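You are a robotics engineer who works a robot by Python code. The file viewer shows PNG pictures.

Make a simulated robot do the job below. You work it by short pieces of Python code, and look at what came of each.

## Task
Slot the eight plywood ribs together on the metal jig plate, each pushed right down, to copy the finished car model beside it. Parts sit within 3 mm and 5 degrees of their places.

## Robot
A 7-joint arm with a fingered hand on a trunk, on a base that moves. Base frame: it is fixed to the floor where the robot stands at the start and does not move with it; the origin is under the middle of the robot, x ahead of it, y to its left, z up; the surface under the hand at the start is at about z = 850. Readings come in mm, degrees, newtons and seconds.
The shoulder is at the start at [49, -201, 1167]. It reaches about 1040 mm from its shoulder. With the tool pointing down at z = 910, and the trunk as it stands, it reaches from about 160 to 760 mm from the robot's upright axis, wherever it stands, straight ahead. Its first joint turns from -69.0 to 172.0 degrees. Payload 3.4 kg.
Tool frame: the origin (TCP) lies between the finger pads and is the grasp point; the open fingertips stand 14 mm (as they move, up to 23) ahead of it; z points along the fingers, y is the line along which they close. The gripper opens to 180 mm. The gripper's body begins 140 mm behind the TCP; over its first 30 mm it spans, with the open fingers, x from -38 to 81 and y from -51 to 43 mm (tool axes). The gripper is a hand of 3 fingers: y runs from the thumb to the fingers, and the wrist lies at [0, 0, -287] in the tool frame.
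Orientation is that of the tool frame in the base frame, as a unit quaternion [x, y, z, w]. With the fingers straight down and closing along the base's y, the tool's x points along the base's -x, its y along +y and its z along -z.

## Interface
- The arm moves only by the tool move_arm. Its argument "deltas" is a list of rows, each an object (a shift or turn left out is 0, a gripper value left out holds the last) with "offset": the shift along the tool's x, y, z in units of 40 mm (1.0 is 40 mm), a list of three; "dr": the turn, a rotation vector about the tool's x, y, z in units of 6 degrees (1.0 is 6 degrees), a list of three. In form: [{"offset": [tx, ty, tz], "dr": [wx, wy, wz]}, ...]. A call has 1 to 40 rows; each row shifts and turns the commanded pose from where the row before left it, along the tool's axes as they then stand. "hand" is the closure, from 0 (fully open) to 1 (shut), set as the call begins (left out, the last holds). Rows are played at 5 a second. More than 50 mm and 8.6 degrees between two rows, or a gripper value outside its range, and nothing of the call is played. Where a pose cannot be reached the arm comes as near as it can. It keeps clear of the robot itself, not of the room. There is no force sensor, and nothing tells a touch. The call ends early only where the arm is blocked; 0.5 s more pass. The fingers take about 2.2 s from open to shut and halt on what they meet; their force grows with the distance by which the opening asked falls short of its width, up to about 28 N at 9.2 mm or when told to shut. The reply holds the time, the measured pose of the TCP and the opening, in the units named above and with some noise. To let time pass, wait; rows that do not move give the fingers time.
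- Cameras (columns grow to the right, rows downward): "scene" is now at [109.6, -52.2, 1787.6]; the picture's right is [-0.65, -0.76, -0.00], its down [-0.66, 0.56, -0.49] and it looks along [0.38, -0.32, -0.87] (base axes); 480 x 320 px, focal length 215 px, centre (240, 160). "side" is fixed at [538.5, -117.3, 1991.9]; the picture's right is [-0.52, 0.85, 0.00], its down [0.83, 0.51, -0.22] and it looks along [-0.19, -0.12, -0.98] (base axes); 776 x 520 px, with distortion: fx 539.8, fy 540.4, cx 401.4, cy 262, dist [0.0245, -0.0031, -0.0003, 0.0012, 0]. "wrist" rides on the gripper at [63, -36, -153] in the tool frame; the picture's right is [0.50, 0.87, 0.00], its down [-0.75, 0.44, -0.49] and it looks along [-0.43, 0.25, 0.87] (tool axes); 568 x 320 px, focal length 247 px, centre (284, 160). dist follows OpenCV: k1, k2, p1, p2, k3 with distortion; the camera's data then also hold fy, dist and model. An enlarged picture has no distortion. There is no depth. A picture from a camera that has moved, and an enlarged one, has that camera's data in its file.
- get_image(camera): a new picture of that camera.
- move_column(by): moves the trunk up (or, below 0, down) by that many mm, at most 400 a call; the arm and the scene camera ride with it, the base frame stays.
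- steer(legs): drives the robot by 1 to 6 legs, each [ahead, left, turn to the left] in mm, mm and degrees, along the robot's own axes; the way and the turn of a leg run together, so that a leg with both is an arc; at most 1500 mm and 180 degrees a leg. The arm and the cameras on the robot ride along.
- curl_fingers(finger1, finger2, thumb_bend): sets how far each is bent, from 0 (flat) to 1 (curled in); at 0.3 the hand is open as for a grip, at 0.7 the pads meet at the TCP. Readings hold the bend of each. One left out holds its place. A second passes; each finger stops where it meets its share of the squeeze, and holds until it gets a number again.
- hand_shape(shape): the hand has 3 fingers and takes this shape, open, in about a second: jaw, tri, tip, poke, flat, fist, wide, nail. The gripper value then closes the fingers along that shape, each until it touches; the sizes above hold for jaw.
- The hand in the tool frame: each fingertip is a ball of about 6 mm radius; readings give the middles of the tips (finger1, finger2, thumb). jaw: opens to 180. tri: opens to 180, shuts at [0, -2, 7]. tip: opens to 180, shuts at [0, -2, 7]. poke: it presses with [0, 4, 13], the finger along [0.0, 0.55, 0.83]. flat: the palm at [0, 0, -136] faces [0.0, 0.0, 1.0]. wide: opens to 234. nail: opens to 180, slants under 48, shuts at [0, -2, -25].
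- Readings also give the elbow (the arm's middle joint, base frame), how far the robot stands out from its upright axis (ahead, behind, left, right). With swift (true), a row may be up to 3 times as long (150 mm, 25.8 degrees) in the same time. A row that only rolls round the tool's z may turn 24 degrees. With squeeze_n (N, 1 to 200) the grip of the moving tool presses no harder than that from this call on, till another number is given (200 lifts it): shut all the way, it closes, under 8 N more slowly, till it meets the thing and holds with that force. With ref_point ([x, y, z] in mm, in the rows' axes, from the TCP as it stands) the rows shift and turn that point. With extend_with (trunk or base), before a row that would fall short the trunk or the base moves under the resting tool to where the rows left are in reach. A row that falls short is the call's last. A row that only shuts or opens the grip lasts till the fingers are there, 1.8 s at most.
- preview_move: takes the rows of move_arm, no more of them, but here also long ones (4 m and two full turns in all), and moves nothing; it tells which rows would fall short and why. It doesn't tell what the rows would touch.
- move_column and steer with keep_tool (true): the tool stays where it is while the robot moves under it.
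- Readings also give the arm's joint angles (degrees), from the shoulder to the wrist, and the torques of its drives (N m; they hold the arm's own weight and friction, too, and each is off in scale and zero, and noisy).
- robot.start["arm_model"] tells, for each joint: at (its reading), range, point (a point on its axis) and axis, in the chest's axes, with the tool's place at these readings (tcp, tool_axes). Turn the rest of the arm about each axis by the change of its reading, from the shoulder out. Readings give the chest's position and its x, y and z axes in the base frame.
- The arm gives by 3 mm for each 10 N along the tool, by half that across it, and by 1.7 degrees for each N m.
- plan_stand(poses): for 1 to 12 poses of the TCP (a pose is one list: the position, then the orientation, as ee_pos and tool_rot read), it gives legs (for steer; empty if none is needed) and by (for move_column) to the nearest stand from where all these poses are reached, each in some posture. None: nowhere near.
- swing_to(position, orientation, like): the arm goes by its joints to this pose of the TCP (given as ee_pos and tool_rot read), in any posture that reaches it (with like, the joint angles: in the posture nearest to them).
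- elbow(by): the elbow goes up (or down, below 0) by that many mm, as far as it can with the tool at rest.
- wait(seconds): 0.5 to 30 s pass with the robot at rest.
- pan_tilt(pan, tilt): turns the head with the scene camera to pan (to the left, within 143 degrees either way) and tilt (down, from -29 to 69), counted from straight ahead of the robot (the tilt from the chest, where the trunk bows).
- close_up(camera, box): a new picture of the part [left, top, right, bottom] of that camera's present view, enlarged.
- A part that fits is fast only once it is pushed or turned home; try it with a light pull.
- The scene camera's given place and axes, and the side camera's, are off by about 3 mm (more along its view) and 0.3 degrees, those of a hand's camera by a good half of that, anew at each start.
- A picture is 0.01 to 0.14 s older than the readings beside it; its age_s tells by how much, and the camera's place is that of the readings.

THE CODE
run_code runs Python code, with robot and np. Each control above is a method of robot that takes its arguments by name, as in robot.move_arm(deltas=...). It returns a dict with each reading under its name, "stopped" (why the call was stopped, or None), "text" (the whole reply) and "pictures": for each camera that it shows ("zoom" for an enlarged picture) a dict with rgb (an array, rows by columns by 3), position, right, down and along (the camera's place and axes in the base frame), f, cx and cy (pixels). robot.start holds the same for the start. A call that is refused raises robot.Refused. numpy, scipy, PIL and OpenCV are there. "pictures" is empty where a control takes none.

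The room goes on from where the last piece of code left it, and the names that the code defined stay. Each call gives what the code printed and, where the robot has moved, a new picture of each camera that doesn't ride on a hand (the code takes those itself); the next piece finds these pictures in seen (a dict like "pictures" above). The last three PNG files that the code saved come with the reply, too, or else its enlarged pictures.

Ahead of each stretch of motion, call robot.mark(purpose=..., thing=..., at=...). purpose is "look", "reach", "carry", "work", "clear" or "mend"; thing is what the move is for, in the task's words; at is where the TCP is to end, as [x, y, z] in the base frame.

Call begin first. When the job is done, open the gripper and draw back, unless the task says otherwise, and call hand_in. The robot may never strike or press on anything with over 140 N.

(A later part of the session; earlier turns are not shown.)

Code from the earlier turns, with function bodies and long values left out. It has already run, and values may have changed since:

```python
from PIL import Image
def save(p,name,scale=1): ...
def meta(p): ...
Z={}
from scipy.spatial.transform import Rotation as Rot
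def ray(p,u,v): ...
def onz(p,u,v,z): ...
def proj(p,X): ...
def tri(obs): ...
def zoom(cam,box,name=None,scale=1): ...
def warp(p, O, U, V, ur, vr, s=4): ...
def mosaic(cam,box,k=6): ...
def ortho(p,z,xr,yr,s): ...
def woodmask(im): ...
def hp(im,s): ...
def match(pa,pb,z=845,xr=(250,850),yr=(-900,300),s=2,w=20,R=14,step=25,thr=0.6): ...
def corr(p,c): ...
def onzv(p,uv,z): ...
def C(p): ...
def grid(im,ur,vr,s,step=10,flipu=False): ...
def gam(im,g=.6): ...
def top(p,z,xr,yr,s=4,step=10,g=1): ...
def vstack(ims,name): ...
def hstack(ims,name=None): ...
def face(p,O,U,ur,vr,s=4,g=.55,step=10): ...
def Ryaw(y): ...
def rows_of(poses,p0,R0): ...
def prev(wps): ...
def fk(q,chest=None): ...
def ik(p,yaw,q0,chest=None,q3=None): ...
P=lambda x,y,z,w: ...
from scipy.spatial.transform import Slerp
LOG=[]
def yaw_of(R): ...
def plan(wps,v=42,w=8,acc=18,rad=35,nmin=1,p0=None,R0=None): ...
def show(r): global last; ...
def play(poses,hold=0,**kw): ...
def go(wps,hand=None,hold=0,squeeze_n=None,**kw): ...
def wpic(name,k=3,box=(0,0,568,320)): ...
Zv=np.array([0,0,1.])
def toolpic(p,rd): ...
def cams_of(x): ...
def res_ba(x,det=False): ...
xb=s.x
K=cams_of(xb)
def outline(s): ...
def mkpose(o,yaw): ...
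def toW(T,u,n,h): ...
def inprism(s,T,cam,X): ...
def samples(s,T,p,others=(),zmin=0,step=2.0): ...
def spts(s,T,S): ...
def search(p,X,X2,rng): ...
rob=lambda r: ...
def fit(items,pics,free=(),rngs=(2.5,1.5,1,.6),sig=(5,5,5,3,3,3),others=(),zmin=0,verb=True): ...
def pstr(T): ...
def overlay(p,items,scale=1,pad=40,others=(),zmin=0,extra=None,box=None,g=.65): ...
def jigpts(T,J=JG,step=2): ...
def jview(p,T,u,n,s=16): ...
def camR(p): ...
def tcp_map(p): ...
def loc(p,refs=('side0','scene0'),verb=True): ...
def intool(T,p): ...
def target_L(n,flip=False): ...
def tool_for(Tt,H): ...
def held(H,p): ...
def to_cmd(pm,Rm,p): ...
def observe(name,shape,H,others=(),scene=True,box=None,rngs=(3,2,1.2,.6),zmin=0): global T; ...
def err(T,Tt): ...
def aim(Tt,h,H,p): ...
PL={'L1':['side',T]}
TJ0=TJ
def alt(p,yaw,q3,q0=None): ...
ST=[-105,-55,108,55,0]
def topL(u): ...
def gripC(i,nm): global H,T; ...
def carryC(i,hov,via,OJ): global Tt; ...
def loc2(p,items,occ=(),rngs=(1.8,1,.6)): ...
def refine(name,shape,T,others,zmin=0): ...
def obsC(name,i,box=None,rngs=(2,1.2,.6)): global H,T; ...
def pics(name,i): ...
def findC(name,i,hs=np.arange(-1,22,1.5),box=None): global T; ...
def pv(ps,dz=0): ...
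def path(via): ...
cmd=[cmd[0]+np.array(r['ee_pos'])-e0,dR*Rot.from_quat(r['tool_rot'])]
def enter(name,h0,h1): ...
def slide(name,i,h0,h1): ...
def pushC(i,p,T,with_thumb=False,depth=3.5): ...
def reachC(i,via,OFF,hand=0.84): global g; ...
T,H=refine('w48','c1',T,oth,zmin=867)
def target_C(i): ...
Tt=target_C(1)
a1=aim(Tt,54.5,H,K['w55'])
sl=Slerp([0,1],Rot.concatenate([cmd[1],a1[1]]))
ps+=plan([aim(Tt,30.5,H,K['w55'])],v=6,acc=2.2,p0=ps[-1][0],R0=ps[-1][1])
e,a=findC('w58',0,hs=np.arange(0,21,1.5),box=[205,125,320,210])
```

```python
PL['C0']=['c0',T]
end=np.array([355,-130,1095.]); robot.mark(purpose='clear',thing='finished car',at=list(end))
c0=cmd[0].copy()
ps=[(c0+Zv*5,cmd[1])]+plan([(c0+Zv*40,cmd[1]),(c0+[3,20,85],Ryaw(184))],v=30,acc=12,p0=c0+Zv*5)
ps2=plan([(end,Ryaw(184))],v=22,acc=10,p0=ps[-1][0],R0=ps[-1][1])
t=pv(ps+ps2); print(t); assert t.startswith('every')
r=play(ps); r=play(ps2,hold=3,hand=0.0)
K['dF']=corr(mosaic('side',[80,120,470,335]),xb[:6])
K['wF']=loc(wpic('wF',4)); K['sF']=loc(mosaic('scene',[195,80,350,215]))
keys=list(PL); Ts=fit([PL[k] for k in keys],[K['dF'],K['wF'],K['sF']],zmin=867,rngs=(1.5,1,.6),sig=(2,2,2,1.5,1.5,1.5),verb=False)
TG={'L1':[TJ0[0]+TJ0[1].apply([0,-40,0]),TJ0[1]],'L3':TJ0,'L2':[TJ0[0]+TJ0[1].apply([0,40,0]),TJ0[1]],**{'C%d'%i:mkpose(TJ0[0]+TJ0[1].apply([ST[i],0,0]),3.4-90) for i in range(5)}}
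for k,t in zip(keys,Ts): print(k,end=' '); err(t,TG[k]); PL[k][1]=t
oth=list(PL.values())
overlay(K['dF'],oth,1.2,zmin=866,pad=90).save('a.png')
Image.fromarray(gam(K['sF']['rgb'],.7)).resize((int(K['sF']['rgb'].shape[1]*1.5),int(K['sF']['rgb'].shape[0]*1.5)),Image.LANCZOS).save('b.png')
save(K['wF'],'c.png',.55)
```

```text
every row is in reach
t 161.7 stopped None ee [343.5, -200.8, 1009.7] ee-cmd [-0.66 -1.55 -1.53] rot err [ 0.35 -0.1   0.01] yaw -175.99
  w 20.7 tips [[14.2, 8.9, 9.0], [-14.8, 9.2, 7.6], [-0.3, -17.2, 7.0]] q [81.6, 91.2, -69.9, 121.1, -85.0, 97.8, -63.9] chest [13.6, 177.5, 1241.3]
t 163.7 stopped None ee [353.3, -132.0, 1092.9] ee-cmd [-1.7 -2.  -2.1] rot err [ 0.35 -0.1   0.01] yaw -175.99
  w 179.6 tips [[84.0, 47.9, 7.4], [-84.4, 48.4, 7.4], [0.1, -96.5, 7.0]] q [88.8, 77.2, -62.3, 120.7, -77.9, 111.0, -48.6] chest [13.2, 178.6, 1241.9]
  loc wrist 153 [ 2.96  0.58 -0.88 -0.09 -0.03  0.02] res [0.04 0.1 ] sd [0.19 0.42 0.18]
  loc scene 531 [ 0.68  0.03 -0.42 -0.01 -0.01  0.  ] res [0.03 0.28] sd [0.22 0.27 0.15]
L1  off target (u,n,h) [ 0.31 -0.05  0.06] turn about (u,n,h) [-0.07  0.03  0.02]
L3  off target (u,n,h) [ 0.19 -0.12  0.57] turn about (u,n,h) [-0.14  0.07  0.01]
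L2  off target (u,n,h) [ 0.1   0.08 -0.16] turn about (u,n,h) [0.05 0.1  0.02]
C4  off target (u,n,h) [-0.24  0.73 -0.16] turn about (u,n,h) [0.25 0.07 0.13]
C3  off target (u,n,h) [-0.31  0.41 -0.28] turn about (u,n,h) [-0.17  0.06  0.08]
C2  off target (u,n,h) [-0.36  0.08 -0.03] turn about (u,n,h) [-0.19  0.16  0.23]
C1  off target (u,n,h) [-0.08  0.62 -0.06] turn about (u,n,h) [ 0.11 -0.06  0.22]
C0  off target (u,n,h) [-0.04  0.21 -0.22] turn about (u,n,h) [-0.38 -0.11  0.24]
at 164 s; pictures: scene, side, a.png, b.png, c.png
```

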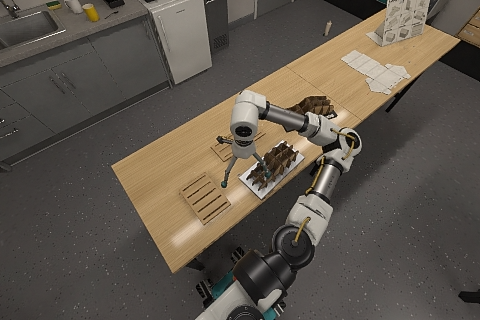

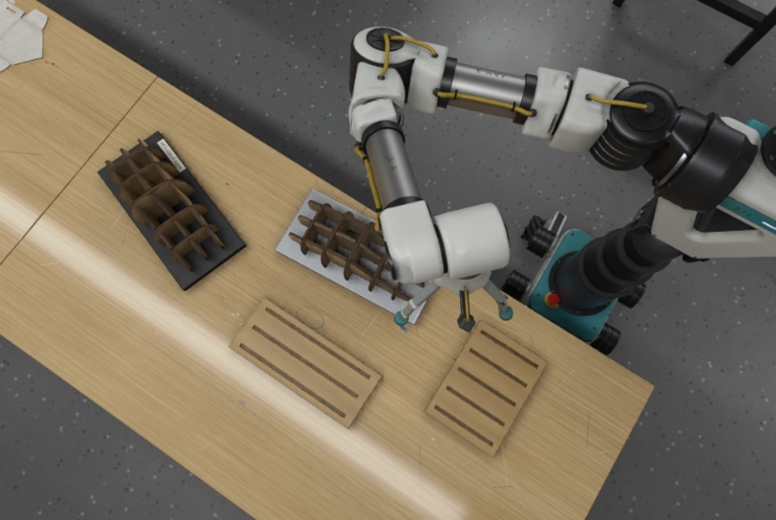

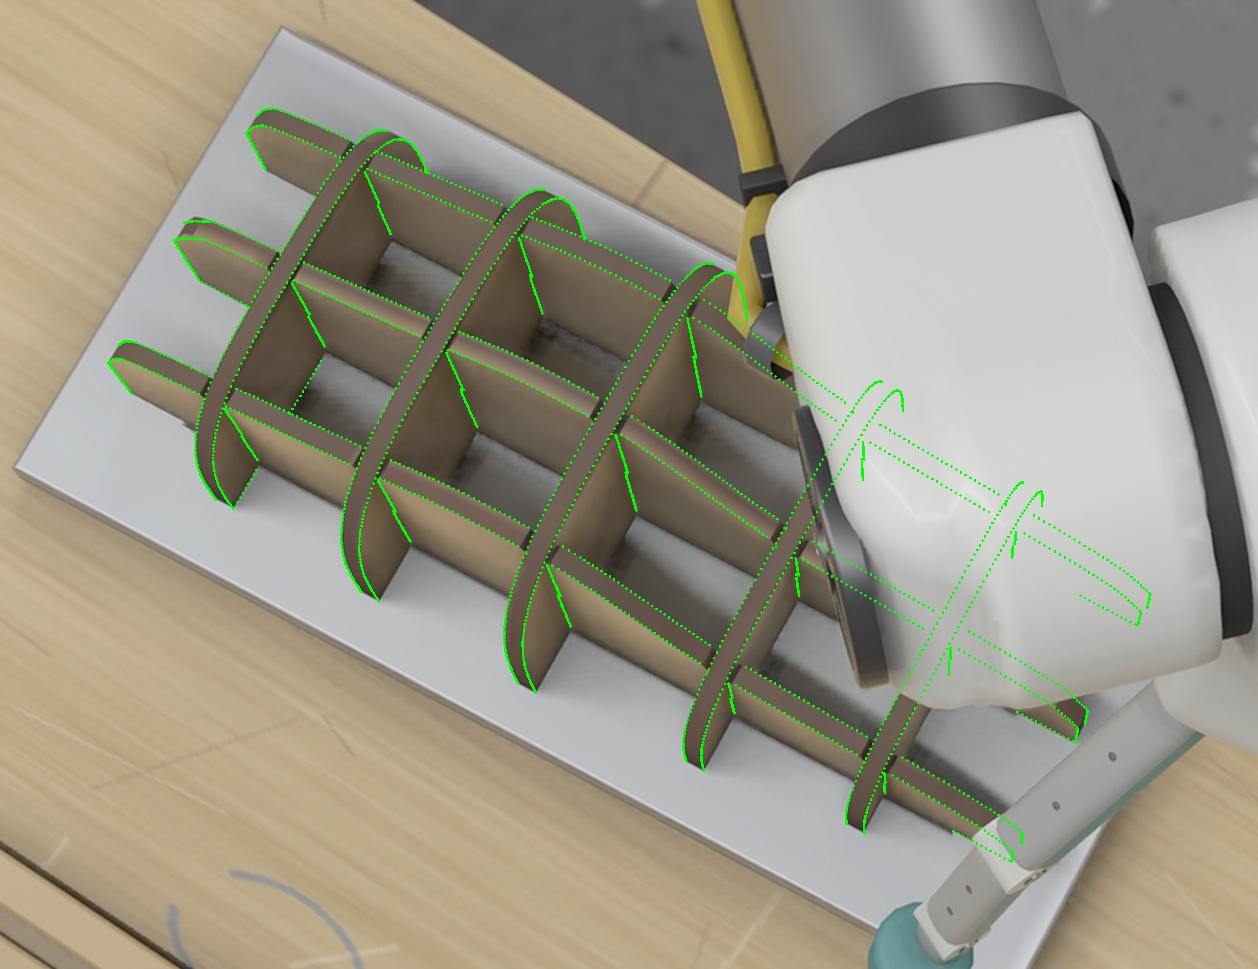

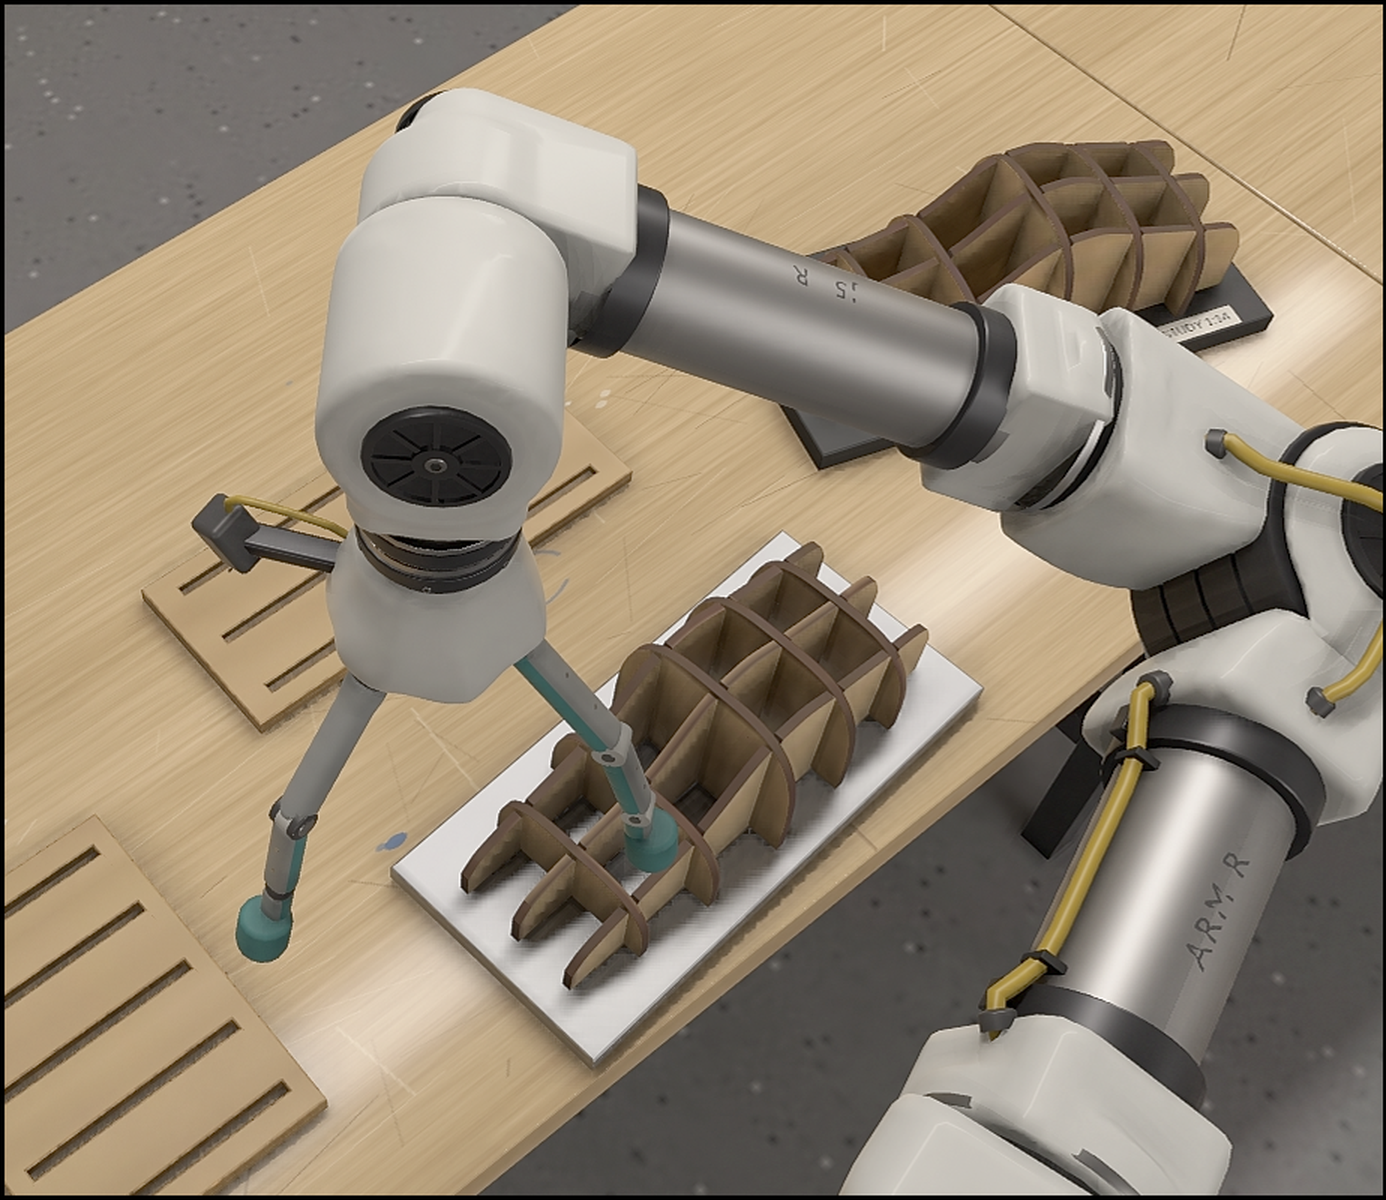

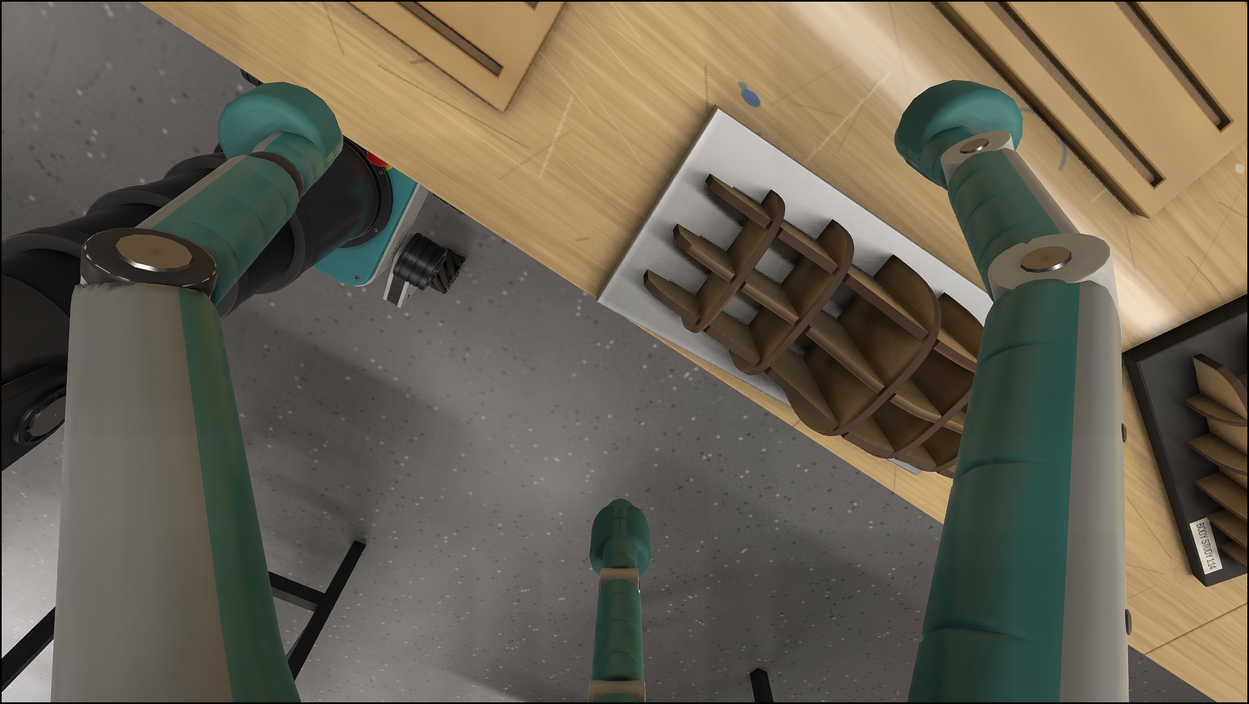

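```python
cs=[tri([(dict(Z['model'],**{k:K['side0'][k] for k in('position','right','down','along')}),a,b),(dict(Z['smodel2'],**{k:K['scene0'][k] for k in('position','right','down','along')}),c/2.5,d/2.5)])[0] for a,b,c,d in((604,368,211,720),(415,502,27,371),(337,17,1081,436))]
print(cs); cen=(cs[1]+cs[2])/2; u=cs[2]-cs[0]; yw=np.degrees(np.arctan2(u[1],u[0]))+90; TM=mkpose([cen[0],cen[1],np.mean([c[2] for c in cs])],yw); print(pstr(TM))
rel={k:[TJ0[1].inv().apply(TG[k][0]-TJ0[0]),TJ0[1].inv()*TG[k][1]] for k in keys}
place=lambda TM:[[PL[k][0],[TM[0]+TM[1].apply(rel[k][0]),TM[1]*rel[k][1]]] for k in keys]
its=place(TM); pp=[K['dF'],K['scene0']]
for it in range(2):
    Ts=fit(its,pp,zmin=TM[0][2]+1,rngs=(2.5,1.5,.8),sig=(2,2,2,1,1,1),verb=False)
    d=np.median([t[0]-i[1][0] for t,i in zip(Ts,its)],0); dy=np.median([(t[1]*i[1][1].inv()).as_rotvec()[2] for t,i in zip(Ts,its)])
    TM=[TM[0]+d,Rot.from_rotvec([0,0,dy])*TM[1]]; its=place(TM)
for k,t,i in zip(keys,Ts,its): print(k,end=' '); err(t,i[1])
overlay(K['dF'],its,1.2,zmin=TM[0][2]).save('a.png'); overlay(K['scene0'],its,3,zmin=TM[0][2]).save('b.png')
```

```text
[array([ 461.9 , -558.73,  865.58]), array([ 608.52, -610.16,  872.31]), array([ 347.51, -878.23,  869.46])]
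[ 478.02 -744.2   869.11] yaw -19.70 pitch 0.00 roll 0.00
L1  off target (u,n,h) [-0.06  0.05 -0.01] turn about (u,n,h) [-0.06  0.01 -0.02]
L3  off target (u,n,h) [0.13 0.11 0.03] turn about (u,n,h) [-0.03  0.07 -0.01]
L2  off target (u,n,h) [ 0.11  0.15 -0.35] turn about (u,n,h) [0.01 0.03 0.01]
C4  off target (u,n,h) [-0.    0.   -0.21] turn about (u,n,h) [-0.   -0.07  0.01]
C3  off target (u,n,h) [ 0.07 -0.    0.01] turn about (u,n,h) [ 0.04 -0.18  0.01]
C2  off target (u,n,h) [0.02 0.2  0.55] turn about (u,n,h) [ 0.82 -0.1   0.2 ]
C1  off target (u,n,h) [ 0.14 -0.34 -0.17] turn about (u,n,h) [-0.75 -0.39 -0.14]
C0  off target (u,n,h) [ 0.06 -0.24  0.08] turn about (u,n,h) [-0.36 -0.1  -0.09]
at 164 s; pictures: a.png, b.png
```

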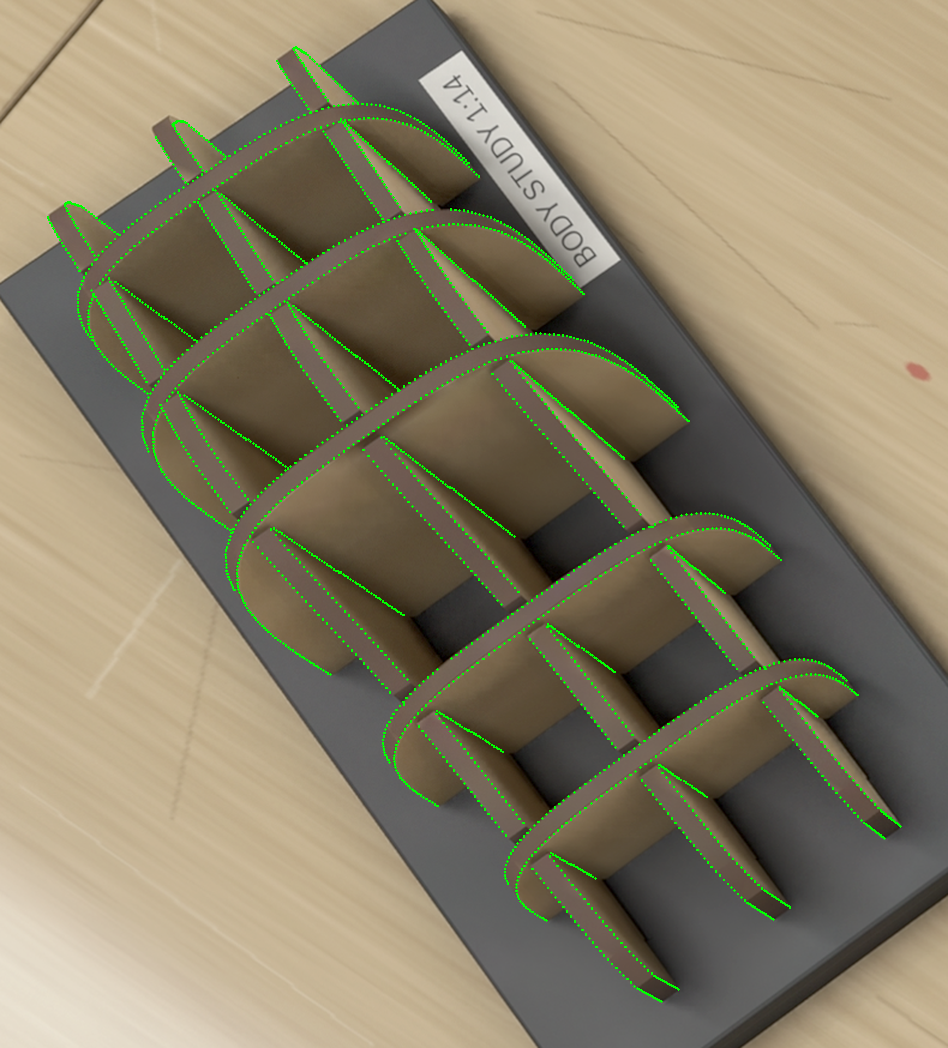

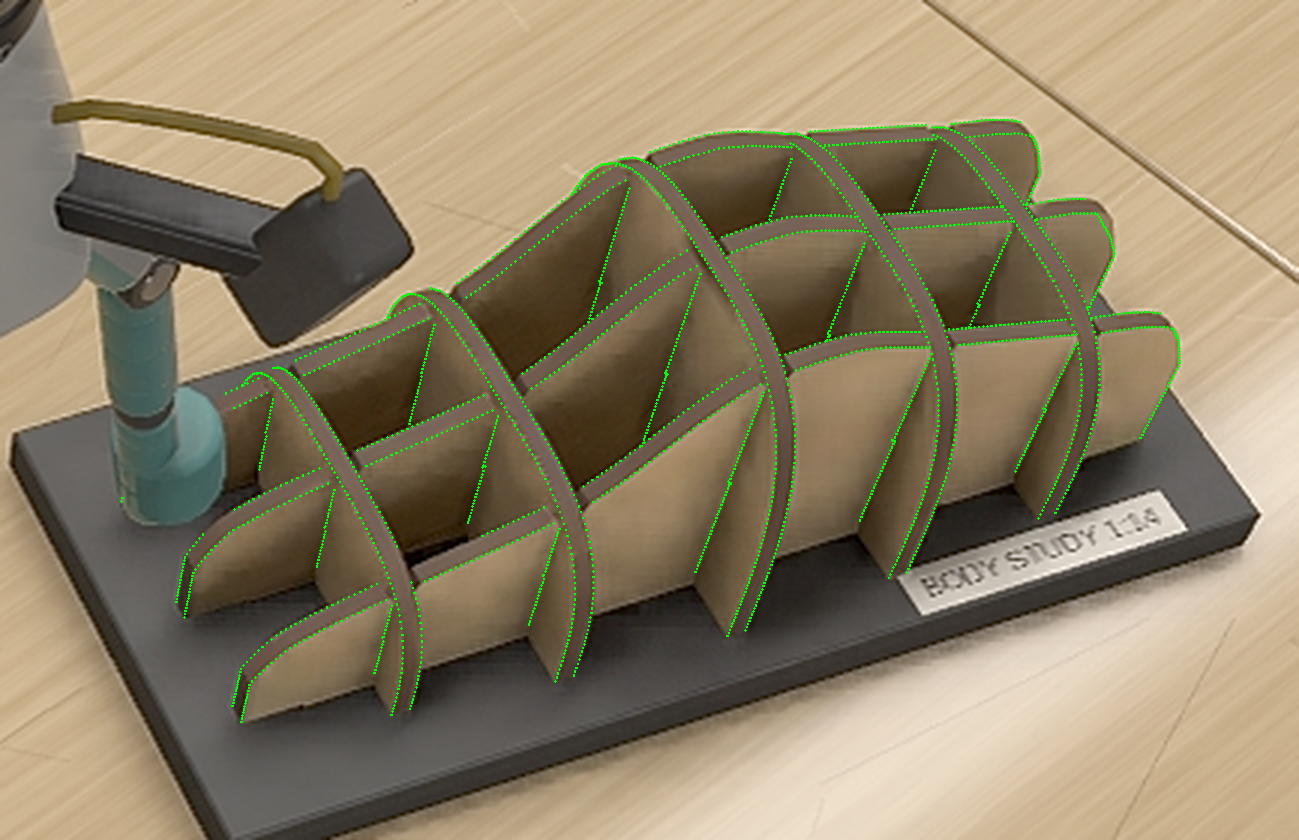

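Request:
hand_in()

```text
Handed in.
```

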